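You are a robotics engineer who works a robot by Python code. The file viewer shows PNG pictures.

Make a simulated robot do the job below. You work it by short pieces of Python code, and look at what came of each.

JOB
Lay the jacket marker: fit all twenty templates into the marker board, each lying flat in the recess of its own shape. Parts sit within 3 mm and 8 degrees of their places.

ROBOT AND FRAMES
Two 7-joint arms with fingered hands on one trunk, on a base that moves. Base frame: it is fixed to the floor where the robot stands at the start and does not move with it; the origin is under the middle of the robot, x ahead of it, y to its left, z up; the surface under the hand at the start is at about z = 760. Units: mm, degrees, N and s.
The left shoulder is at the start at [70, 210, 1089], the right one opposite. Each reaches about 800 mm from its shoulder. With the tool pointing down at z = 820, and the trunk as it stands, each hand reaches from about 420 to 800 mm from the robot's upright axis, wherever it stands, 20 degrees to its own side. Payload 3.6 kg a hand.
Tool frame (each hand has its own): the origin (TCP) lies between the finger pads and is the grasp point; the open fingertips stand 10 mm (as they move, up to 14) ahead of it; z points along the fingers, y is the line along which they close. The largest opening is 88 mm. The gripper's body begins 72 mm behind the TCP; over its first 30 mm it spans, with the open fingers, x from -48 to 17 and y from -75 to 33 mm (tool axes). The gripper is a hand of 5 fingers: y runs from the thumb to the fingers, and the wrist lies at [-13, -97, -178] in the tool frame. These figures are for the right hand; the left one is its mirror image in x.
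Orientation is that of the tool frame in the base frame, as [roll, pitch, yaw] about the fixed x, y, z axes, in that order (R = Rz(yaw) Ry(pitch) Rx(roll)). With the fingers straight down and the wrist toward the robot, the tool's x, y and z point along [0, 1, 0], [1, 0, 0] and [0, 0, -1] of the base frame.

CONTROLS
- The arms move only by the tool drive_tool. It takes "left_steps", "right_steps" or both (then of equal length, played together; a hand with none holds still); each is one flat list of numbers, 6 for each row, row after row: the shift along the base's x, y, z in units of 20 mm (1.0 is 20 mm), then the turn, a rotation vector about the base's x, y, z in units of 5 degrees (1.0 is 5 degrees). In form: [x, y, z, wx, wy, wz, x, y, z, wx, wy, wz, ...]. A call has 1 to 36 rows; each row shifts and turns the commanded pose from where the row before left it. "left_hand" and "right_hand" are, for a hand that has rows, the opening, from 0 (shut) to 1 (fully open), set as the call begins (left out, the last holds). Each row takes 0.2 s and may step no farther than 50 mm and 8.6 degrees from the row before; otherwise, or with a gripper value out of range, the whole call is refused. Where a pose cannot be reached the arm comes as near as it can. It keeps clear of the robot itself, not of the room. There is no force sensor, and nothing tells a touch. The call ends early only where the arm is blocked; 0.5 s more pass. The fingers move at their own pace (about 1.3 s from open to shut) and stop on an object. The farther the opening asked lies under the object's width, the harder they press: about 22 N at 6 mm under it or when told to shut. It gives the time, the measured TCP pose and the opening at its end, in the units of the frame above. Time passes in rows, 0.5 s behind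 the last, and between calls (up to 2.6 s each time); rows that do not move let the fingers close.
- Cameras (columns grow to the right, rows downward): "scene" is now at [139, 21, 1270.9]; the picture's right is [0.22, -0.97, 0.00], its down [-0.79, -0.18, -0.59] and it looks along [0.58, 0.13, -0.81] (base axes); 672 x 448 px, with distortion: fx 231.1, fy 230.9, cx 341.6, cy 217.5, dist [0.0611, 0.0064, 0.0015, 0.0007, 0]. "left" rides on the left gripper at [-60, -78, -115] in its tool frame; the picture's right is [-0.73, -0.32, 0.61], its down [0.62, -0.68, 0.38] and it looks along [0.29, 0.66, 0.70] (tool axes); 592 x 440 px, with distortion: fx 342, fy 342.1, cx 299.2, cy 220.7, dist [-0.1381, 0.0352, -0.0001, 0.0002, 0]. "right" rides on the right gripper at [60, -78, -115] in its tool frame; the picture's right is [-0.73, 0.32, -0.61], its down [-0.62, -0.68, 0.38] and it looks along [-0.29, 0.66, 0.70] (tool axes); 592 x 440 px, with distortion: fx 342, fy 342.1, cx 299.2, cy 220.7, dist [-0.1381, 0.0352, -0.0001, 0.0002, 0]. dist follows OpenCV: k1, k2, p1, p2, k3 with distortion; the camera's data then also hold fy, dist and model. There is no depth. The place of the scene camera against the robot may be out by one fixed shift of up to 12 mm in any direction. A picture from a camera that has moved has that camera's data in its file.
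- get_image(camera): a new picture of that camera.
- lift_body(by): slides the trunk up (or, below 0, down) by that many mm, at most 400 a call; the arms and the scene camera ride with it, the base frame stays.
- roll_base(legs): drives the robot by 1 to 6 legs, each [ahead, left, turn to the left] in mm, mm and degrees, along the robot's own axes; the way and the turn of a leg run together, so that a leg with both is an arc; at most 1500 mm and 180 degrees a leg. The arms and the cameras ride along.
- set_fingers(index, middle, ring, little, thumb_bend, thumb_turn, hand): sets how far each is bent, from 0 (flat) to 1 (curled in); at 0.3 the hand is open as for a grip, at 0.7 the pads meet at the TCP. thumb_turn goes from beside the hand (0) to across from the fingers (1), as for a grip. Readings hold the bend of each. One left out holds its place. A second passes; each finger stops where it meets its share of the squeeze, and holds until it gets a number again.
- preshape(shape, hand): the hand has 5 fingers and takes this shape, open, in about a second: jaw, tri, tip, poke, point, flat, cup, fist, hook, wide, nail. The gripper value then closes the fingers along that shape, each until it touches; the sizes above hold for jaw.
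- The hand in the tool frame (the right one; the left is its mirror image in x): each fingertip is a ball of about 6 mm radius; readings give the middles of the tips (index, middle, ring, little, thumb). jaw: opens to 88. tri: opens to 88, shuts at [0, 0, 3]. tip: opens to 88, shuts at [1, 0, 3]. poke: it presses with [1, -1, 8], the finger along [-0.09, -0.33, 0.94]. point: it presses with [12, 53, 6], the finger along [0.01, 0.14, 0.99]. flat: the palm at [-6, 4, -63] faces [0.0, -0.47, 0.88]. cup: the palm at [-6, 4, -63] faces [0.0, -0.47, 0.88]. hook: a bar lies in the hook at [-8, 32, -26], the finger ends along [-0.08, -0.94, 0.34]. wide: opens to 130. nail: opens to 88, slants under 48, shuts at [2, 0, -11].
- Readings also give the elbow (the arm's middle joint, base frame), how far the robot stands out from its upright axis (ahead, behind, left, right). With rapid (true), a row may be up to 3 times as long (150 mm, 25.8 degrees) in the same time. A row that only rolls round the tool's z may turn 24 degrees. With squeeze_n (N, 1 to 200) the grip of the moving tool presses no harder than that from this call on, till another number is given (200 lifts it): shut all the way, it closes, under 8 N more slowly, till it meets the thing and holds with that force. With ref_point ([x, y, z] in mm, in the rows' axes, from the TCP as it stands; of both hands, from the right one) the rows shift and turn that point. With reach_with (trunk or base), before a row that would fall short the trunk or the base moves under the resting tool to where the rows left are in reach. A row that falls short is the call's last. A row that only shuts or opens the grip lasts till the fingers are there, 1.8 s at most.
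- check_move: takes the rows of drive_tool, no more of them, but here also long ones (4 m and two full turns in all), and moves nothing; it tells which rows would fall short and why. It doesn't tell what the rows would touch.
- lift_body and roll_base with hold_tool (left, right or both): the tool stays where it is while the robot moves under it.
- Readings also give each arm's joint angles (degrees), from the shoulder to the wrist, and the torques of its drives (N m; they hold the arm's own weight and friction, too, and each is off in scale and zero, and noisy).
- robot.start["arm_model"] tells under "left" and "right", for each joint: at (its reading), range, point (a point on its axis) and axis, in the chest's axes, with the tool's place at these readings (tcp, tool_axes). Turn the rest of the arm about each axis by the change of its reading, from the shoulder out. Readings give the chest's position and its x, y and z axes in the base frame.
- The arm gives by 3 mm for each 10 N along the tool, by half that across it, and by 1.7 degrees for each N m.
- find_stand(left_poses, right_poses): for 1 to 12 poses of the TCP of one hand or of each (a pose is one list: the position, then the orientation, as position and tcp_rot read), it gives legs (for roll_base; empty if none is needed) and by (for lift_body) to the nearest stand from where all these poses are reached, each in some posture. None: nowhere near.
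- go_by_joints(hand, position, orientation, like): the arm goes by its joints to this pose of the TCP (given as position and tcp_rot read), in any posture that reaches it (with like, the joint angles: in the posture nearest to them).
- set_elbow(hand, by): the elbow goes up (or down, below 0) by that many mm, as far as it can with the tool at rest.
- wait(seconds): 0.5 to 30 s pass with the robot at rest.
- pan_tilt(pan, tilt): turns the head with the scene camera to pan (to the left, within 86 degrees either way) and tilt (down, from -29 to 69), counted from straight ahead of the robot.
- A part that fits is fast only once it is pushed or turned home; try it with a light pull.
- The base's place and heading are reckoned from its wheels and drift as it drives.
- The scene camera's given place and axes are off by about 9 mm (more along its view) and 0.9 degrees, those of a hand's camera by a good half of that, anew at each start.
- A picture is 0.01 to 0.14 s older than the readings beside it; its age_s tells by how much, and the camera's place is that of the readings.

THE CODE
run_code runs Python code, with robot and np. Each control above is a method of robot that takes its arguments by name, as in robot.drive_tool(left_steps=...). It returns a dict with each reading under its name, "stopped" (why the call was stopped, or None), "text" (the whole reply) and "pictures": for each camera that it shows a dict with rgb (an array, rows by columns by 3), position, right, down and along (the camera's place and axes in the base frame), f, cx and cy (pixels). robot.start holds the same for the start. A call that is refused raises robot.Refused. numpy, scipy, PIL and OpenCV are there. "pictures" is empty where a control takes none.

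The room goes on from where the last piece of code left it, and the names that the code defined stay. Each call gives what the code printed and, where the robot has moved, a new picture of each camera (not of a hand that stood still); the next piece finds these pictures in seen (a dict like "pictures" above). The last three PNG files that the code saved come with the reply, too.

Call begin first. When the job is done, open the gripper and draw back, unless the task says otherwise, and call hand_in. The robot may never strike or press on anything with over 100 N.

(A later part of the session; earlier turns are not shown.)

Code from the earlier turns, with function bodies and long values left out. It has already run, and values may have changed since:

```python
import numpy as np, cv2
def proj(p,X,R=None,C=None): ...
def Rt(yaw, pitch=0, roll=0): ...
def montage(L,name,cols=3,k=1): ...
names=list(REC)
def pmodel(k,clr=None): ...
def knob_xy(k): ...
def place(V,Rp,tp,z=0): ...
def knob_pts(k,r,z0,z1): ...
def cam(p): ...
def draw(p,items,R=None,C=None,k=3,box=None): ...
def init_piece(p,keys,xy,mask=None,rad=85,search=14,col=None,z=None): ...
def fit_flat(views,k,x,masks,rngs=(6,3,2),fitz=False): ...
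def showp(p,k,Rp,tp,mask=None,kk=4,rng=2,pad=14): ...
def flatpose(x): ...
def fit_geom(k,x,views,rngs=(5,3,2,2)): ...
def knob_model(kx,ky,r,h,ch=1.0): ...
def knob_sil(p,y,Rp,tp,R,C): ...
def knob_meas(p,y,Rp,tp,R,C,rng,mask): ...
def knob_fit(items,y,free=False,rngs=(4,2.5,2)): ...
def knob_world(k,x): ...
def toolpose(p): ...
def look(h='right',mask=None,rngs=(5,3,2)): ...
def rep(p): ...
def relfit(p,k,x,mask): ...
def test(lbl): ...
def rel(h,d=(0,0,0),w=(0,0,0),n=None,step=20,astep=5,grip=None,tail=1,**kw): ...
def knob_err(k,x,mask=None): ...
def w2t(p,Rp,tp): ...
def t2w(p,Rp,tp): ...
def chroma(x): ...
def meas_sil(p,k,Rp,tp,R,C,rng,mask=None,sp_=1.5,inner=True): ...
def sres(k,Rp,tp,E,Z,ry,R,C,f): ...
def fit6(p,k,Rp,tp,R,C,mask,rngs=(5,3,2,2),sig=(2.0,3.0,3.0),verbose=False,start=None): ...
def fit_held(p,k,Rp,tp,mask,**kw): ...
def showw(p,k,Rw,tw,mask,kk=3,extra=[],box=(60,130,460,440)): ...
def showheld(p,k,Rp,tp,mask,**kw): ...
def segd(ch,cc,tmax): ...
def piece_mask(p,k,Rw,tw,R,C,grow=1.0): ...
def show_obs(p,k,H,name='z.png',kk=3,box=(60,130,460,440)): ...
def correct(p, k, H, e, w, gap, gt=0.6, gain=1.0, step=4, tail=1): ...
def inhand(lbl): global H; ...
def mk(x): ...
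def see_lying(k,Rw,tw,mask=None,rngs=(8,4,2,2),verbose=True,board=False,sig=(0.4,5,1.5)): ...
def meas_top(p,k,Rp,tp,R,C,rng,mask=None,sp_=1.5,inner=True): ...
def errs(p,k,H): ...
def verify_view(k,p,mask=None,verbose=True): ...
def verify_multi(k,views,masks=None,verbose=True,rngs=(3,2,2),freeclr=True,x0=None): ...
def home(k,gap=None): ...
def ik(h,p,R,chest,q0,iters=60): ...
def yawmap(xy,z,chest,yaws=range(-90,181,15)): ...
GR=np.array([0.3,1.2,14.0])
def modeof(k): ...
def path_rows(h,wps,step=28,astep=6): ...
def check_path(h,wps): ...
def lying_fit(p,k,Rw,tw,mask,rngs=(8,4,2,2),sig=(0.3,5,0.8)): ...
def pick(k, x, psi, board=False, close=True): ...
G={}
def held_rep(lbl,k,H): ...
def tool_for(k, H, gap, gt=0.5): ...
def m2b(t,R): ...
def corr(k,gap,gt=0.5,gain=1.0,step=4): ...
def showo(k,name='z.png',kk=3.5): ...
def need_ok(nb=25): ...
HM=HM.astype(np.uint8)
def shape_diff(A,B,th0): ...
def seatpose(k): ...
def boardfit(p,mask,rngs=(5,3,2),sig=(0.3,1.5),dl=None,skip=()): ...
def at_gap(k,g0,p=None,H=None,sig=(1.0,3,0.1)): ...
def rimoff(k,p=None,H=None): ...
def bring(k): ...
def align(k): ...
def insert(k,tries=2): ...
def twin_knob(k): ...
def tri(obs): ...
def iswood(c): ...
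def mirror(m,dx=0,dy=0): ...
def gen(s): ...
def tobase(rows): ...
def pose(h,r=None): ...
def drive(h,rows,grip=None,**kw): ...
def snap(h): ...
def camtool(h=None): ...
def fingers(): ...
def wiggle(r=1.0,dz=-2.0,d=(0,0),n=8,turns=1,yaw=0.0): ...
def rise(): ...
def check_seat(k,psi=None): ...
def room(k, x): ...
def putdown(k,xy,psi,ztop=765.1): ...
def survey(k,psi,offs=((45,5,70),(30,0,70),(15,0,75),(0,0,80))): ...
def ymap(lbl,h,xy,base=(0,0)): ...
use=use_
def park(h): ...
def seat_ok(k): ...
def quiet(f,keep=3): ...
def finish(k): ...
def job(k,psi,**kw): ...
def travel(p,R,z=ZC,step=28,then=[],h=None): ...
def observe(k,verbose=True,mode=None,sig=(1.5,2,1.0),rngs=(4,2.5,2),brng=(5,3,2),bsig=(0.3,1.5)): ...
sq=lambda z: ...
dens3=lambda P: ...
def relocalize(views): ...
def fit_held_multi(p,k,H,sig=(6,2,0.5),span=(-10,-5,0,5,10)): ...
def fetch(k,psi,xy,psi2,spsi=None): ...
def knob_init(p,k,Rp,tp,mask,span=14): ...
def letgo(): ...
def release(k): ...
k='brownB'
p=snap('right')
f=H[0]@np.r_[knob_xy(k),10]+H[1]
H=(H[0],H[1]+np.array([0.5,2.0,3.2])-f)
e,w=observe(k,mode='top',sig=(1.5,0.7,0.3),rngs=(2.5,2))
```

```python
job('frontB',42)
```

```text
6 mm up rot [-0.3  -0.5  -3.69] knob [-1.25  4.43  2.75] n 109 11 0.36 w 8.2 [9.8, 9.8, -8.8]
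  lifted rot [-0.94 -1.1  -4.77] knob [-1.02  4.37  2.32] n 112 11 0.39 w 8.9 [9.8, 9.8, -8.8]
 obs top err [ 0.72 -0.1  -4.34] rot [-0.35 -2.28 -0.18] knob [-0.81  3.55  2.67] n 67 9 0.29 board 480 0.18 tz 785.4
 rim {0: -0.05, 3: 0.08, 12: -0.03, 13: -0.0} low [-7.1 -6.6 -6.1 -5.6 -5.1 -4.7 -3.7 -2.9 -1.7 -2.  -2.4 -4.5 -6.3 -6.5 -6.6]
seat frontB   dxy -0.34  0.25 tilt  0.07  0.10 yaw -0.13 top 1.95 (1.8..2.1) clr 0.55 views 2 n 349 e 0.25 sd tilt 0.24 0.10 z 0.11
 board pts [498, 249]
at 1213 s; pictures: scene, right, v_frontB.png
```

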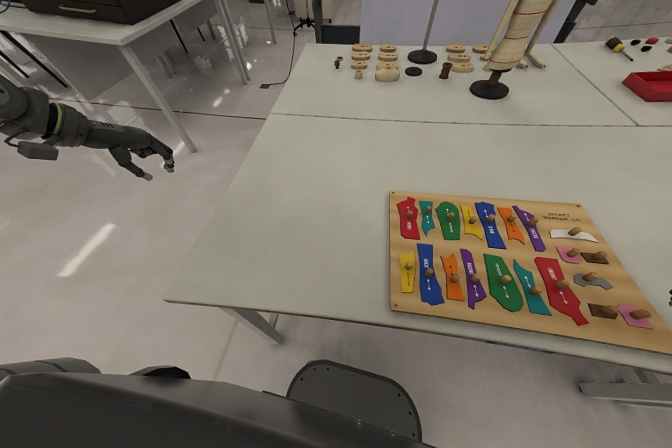

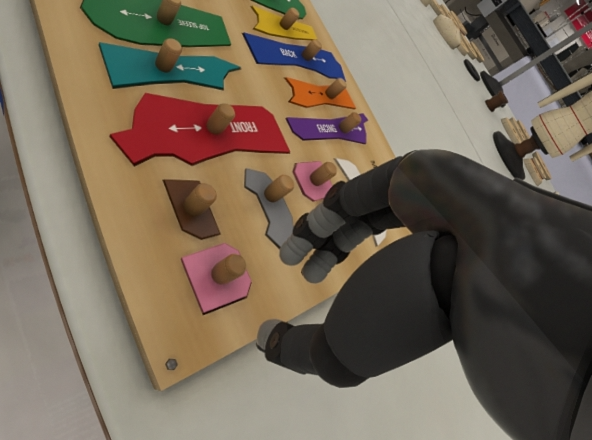

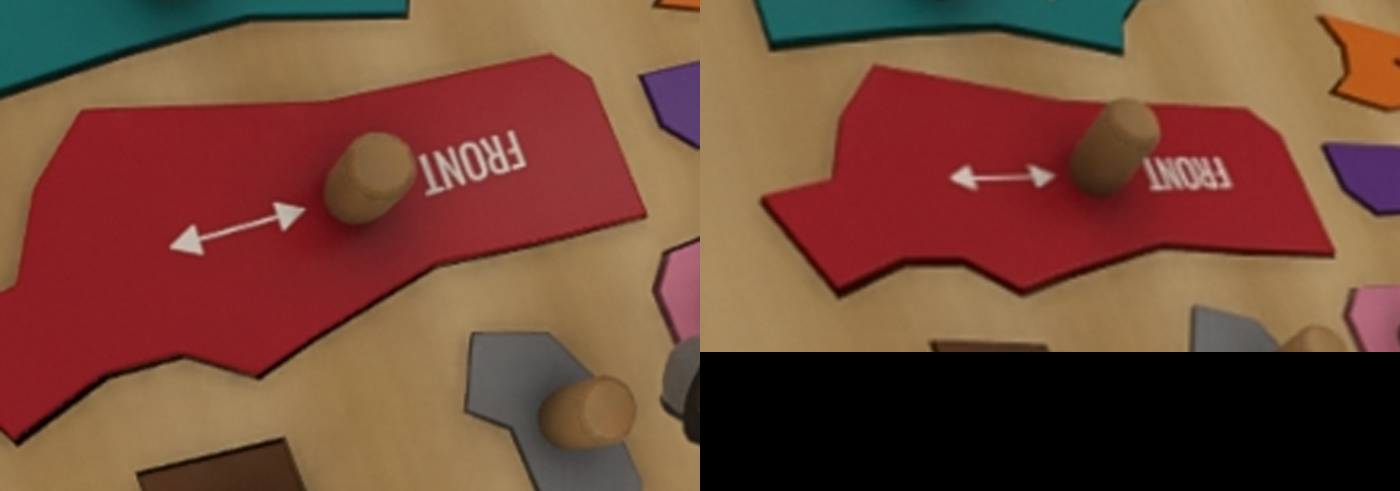

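```python
use('right'); FV=[]
for q,a in [([460,-450,880],(10,25,10)),([380,-490,860],(20,20,10)),([540,-470,860],(0,20,10)),([540,-330,860],(5,25,10)),([420,-340,860],(20,20,10)),([420,-200,860],(30,20,10)),([540,-190,860],(10,25,10)),([560,-120,860],(60,15,0)),([450,-130,860],(80,15,0)),([480,-260,860],(95,10,0)),([500,-400,860],(80,10,0)),([400,-430,870],(75,10,0)),([450,-380,860],(-25,10,0)),([470,-250,950],(10,25,10))]:
    try: travel(q,Rt(*a),z=860)
    except RuntimeError as ex: print('skip',q); continue
    FV.append(boardfit(snap('right'),HM))
print([(p['n'],round(p['e'],2)) for p in FV])
for j in names:
    x,Z=verify_multi(j,FV,verbose=False,rngs=(3,2,2))
    print('%-8s off %.1f mm yaw %.1f tilt %.1f top %.1f (%.1f..%.1f)'%(j,np.hypot(x[3],x[4]),x[2],np.hypot(x[0],x[1]),2+x[5],Z.min(),Z.max()))
```

```text
[(631, 0.18), (423, 0.15), (333, 0.2), (549, 0.21), (783, 0.24), (701, 0.24), (493, 0.32), (298, 0.35), (492, 0.31), (673, 0.21), (549, 0.16), (332, 0.14), (515, 0.31), (198, 0.25)]
frontA   off 0.7 mm yaw 0.2 tilt 0.6 top 2.0 (1.7..2.3)
frontB   off 0.4 mm yaw -0.2 tilt 1.6 top 1.8 (1.1..2.6)
tealA    off 0.8 mm yaw 0.5 tilt 0.3 top 2.0 (1.7..2.3)
tealB    off 0.5 mm yaw -0.0 tilt 0.2 top 1.8 (1.7..1.9)
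greenA   off 0.4 mm yaw 0.4 tilt 1.3 top 1.7 (0.8..2.5)
greenB   off 0.4 mm yaw 0.1 tilt 0.0 top 1.9 (1.9..1.9)
yellowA  off 0.5 mm yaw -0.3 tilt 0.7 top 1.5 (1.3..1.8)
yellowB  off 0.6 mm yaw -0.1 tilt 1.3 top 1.3 (1.0..1.8)
backA    off 0.5 mm yaw 0.1 tilt 0.9 top 1.5 (0.9..2.2)
backB    off 0.5 mm yaw -0.1 tilt 0.3 top 1.9 (1.6..2.3)
orangeA  off 0.6 mm yaw 0.0 tilt 0.8 top 1.8 (1.4..2.3)
orangeB  off 0.9 mm yaw -0.2 tilt 0.5 top 1.9 (1.8..2.2)
facingA  off 0.4 mm yaw -0.2 tilt 0.3 top 1.9 (1.7..2.0)
facingB  off 0.8 mm yaw -0.0 tilt 0.5 top 1.6 (1.4..1.7)
white    off 0.7 mm yaw -0.2 tilt 0.3 top 1.8 (1.7..1.8)
grey     off 0.5 mm yaw 0.6 tilt 1.9 top 2.1 (1.6..2.8)
pinkA    off 0.5 mm yaw 0.0 tilt 0.5 top 1.3 (1.0..1.5)
pinkB    off 0.6 mm yaw -0.2 tilt 1.5 top 1.5 (1.0..2.0)
brownA   off 0.4 mm yaw -0.2 tilt 4.0 top 2.0 (1.1..3.0)
brownB   off 0.6 mm yaw -0.2 tilt 5.4 top 2.0 (0.9..3.0)
at 1247 s; pictures: scene, right
```

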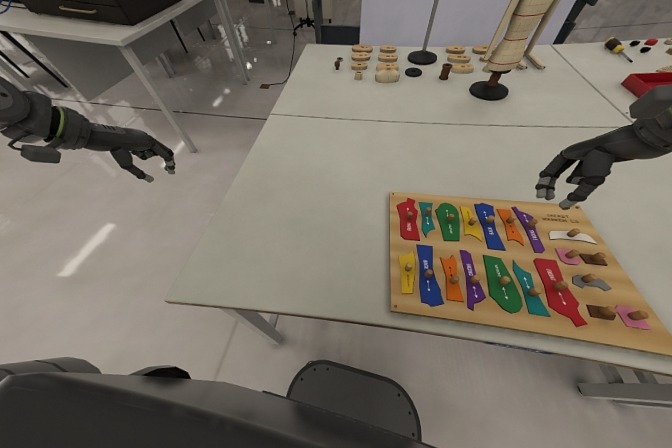

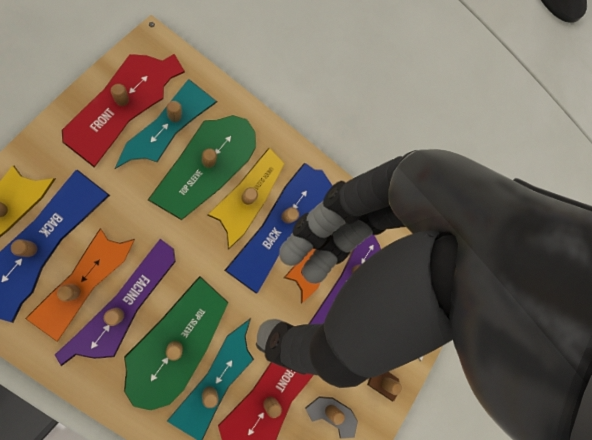

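```python
ims=[]
for j in ('brownA','brownB'):
    vs=[]
    for psi,o in [(10,(55,0,55)),(70,(55,0,55)),(40,(70,70,55))]:
        R=Rt(psi); t=home(j)[1]-R@np.array(o,float)
        try: travel(t,R,z=835)
        except RuntimeError: print('skip',j,psi); continue
        p=boardfit(snap('right'),HM,skip=(j,)); vs.append(p)
        Rh,th_=home(j); uv=proj(p,th_+[0,0,8],*cam(p))[0]
        kp=knob_pts(j,5.9,0,20)+th_
        ims.append(draw(p,[(kp[24:],(0,255,0),'l'),(place(pmodel(j),Rh,th_),(0,255,255),'l')],k=4,box=np.r_[uv-48,uv+48]))
    verify_multi(j,vs)
montage(ims,'v.png',3)
```

```text
seat brownA   dxy  0.37 -0.25 tilt -0.31  0.21 yaw -0.29 top 1.99 (1.8..2.1) clr 0.40 views 3 n 161 e 0.33 sd tilt 0.49 0.75 z 0.19
seat brownB   dxy -0.07 -0.00 tilt -0.95  0.78 yaw -0.54 top 1.56 (1.2..1.9) clr 0.35 views 3 n 159 e 0.29 sd tilt 0.61 0.74 z 0.18
at 1265 s; pictures: scene, right, v.png
```

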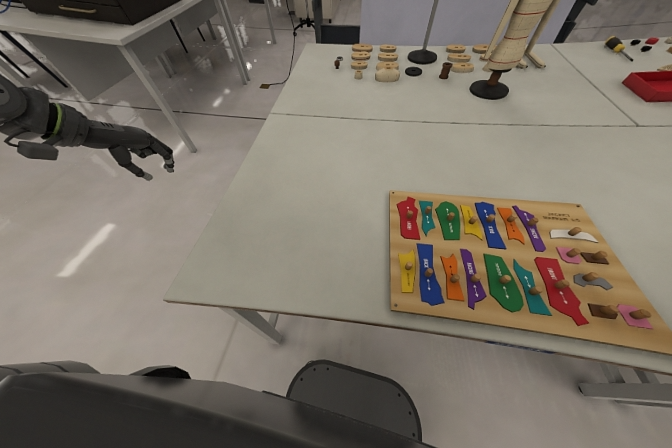

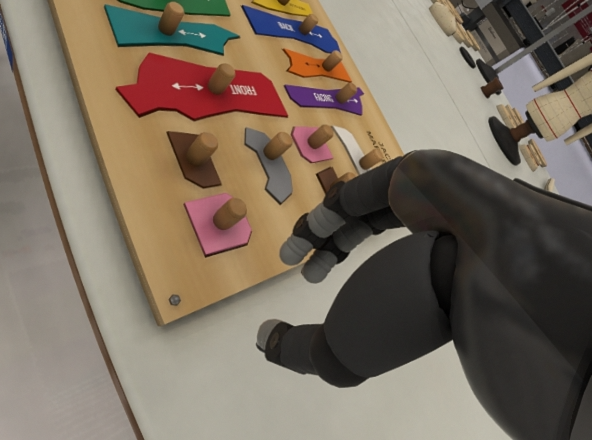

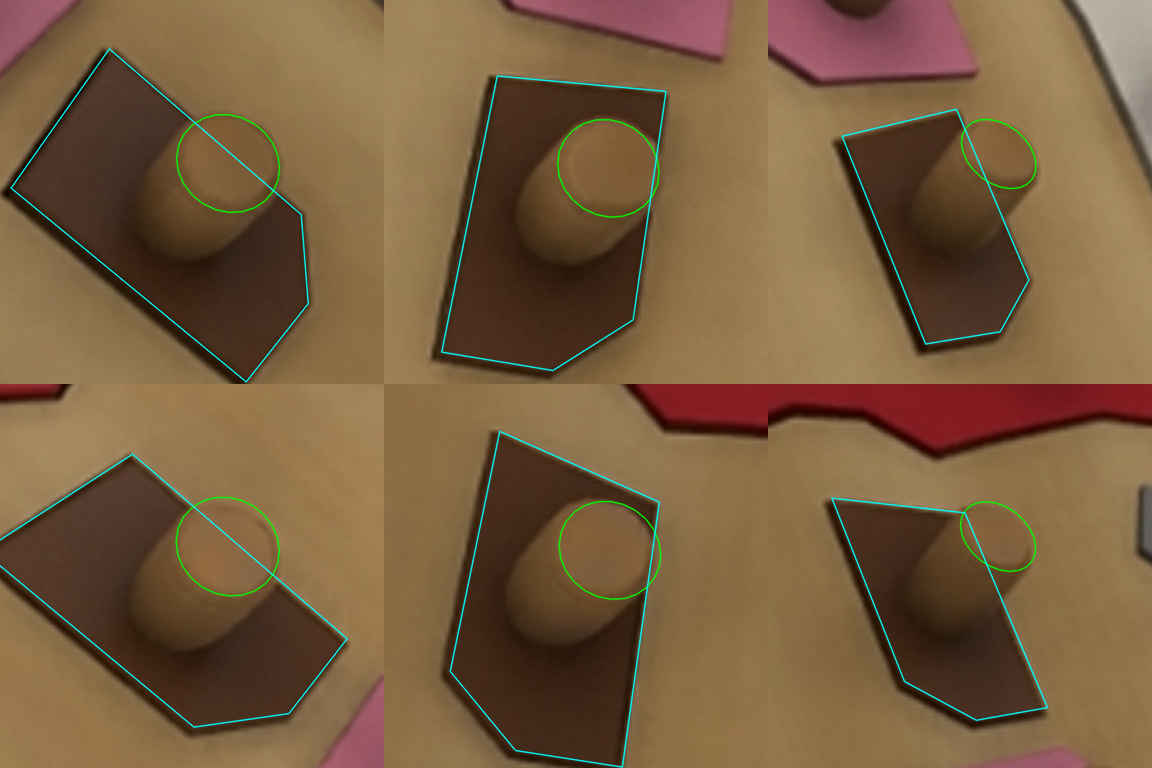

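```python
import inspect
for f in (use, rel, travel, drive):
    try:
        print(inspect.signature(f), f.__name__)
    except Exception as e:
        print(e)
use('right')
r = rel('right',(0,0,70),step=20)
r = robot.wait(seconds=0.5)
print(r['text'])
```

```text
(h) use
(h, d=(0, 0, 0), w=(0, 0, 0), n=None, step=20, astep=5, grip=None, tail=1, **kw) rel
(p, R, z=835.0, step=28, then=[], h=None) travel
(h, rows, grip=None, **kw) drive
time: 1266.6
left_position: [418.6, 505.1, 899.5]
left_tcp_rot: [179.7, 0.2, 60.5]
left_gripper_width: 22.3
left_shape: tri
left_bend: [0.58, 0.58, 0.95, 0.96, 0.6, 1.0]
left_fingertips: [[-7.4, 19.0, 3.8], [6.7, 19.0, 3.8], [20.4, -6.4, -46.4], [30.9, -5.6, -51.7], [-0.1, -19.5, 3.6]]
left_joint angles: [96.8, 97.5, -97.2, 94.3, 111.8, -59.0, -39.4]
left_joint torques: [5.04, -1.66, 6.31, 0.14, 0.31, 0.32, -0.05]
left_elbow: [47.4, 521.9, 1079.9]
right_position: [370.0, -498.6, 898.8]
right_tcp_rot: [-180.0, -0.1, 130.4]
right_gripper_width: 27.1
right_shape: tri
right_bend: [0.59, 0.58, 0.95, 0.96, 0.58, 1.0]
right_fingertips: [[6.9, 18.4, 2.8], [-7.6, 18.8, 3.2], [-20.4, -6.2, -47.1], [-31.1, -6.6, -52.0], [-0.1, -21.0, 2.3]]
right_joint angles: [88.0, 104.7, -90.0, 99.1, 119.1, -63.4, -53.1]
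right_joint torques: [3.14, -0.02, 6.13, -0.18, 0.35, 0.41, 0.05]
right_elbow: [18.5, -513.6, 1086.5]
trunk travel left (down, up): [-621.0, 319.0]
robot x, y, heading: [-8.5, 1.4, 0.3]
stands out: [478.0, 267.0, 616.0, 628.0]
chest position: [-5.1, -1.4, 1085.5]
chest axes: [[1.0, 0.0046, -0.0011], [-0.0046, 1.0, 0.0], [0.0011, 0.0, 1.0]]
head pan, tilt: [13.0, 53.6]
at 1267 s; pictures: scene, right
```

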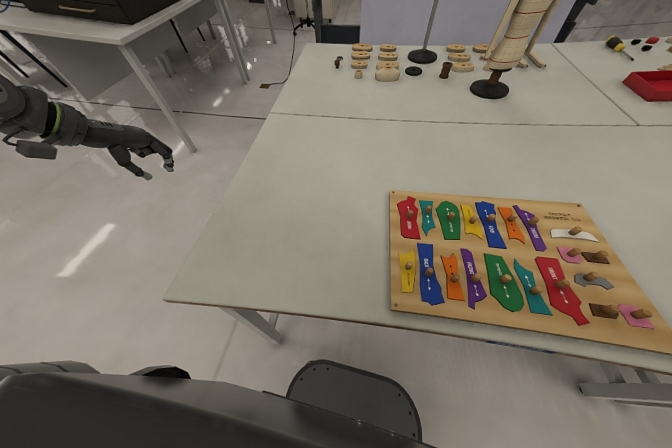

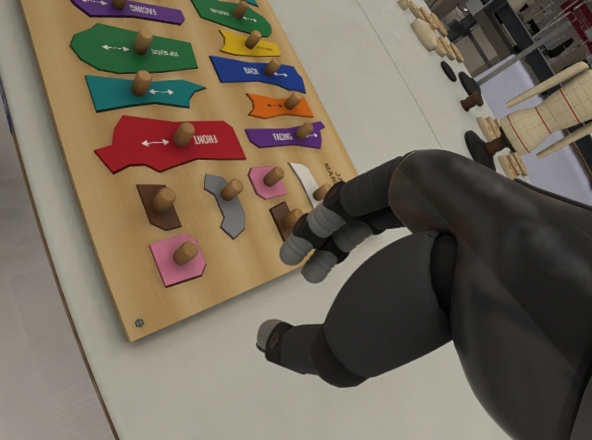

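```python
rows=[[0.5,-0.75,0.75,0,0,0]]*4
c=robot.check_move(right_steps=sum(rows,[]))
print(c['text'])
r=robot.drive_tool(right_steps=sum(rows+[[0]*6],[]))
print(r['stopped'], r['right_position'])
r=robot.drive_tool(left_steps=[0]*6*8,right_steps=[0]*6*8,left_hand=1.0,right_hand=1.0)
print(r['stopped'], r['left_position'], r['right_position'], r['left_gripper_width'], r['right_gripper_width'])
r=robot.pan_tilt(pan=-20,tilt=53)
im=robot.get_image(camera='scene')
from PIL import Image
a=im['pictures']['scene']['rgb']
Image.fromarray(a).crop((150,120,520,380)).resize((1480,1040),Image.LANCZOS).save('final.png')
```

```text
every row is in reach
right fingertips at the last pose, as now bent (base frame): [[419.0, -542.0, 956.0], [429.0, -554.0, 956.0], [418.0, -580.0, 1006.0], [424.0, -588.0, 1011.0], [394.0, -573.0, 957.0]]
None [410.7, -559.7, 959.4]
None [418.5, 505.0, 899.6] [410.9, -559.7, 959.4] 80.1 83.3
at 1277 s; pictures: scene, right, left, final.png
```

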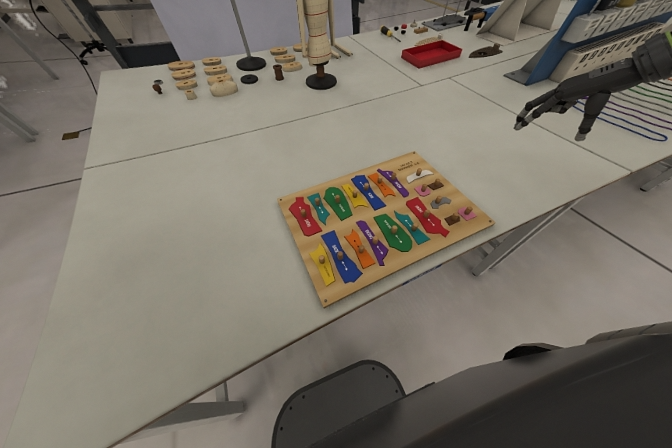

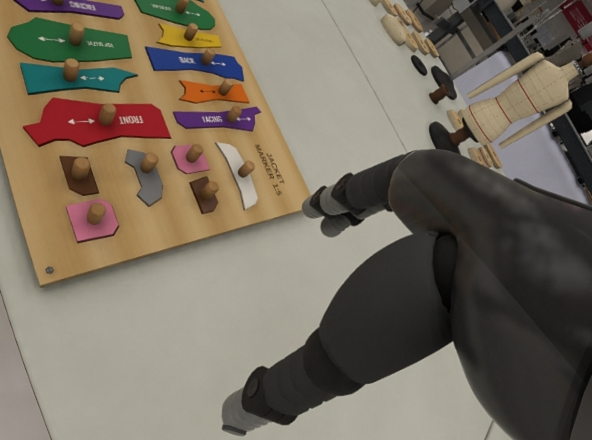

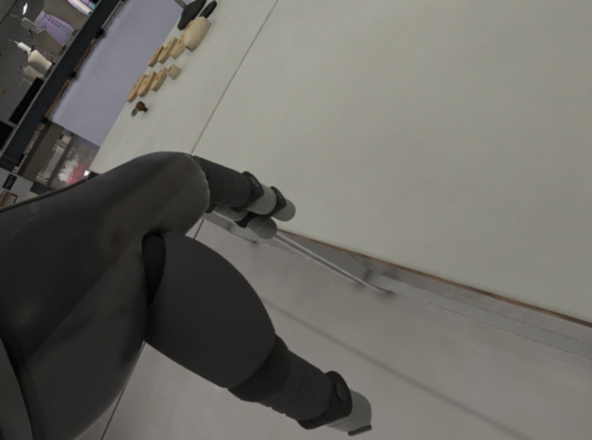

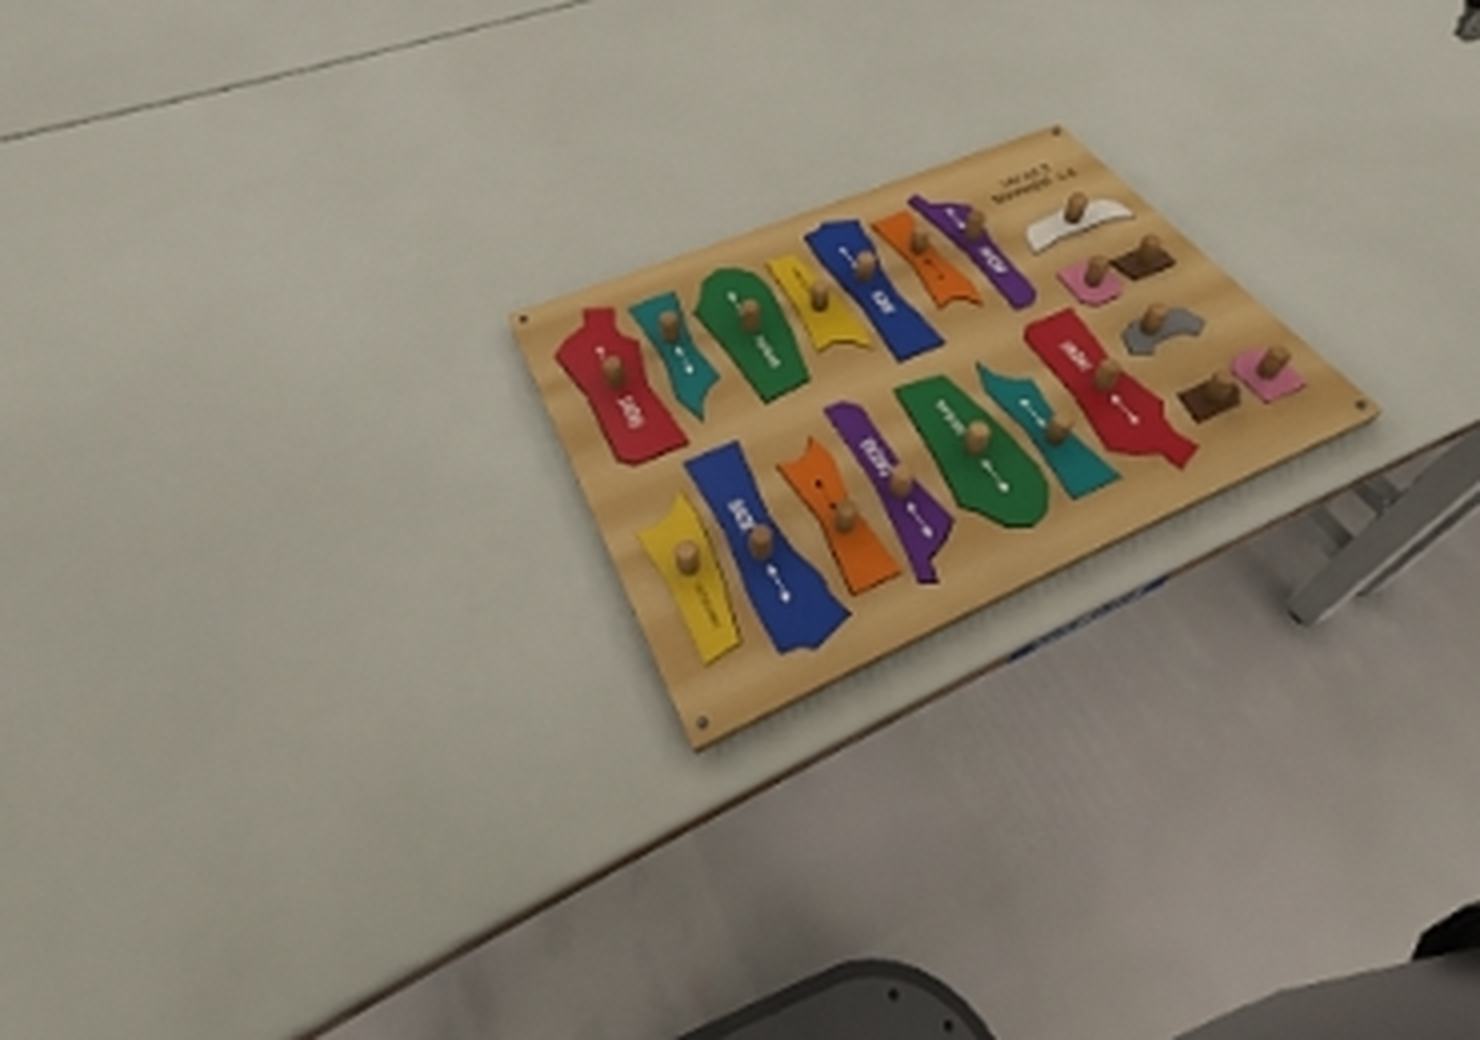

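Request:
hand_in()

```text
Handed in.
```

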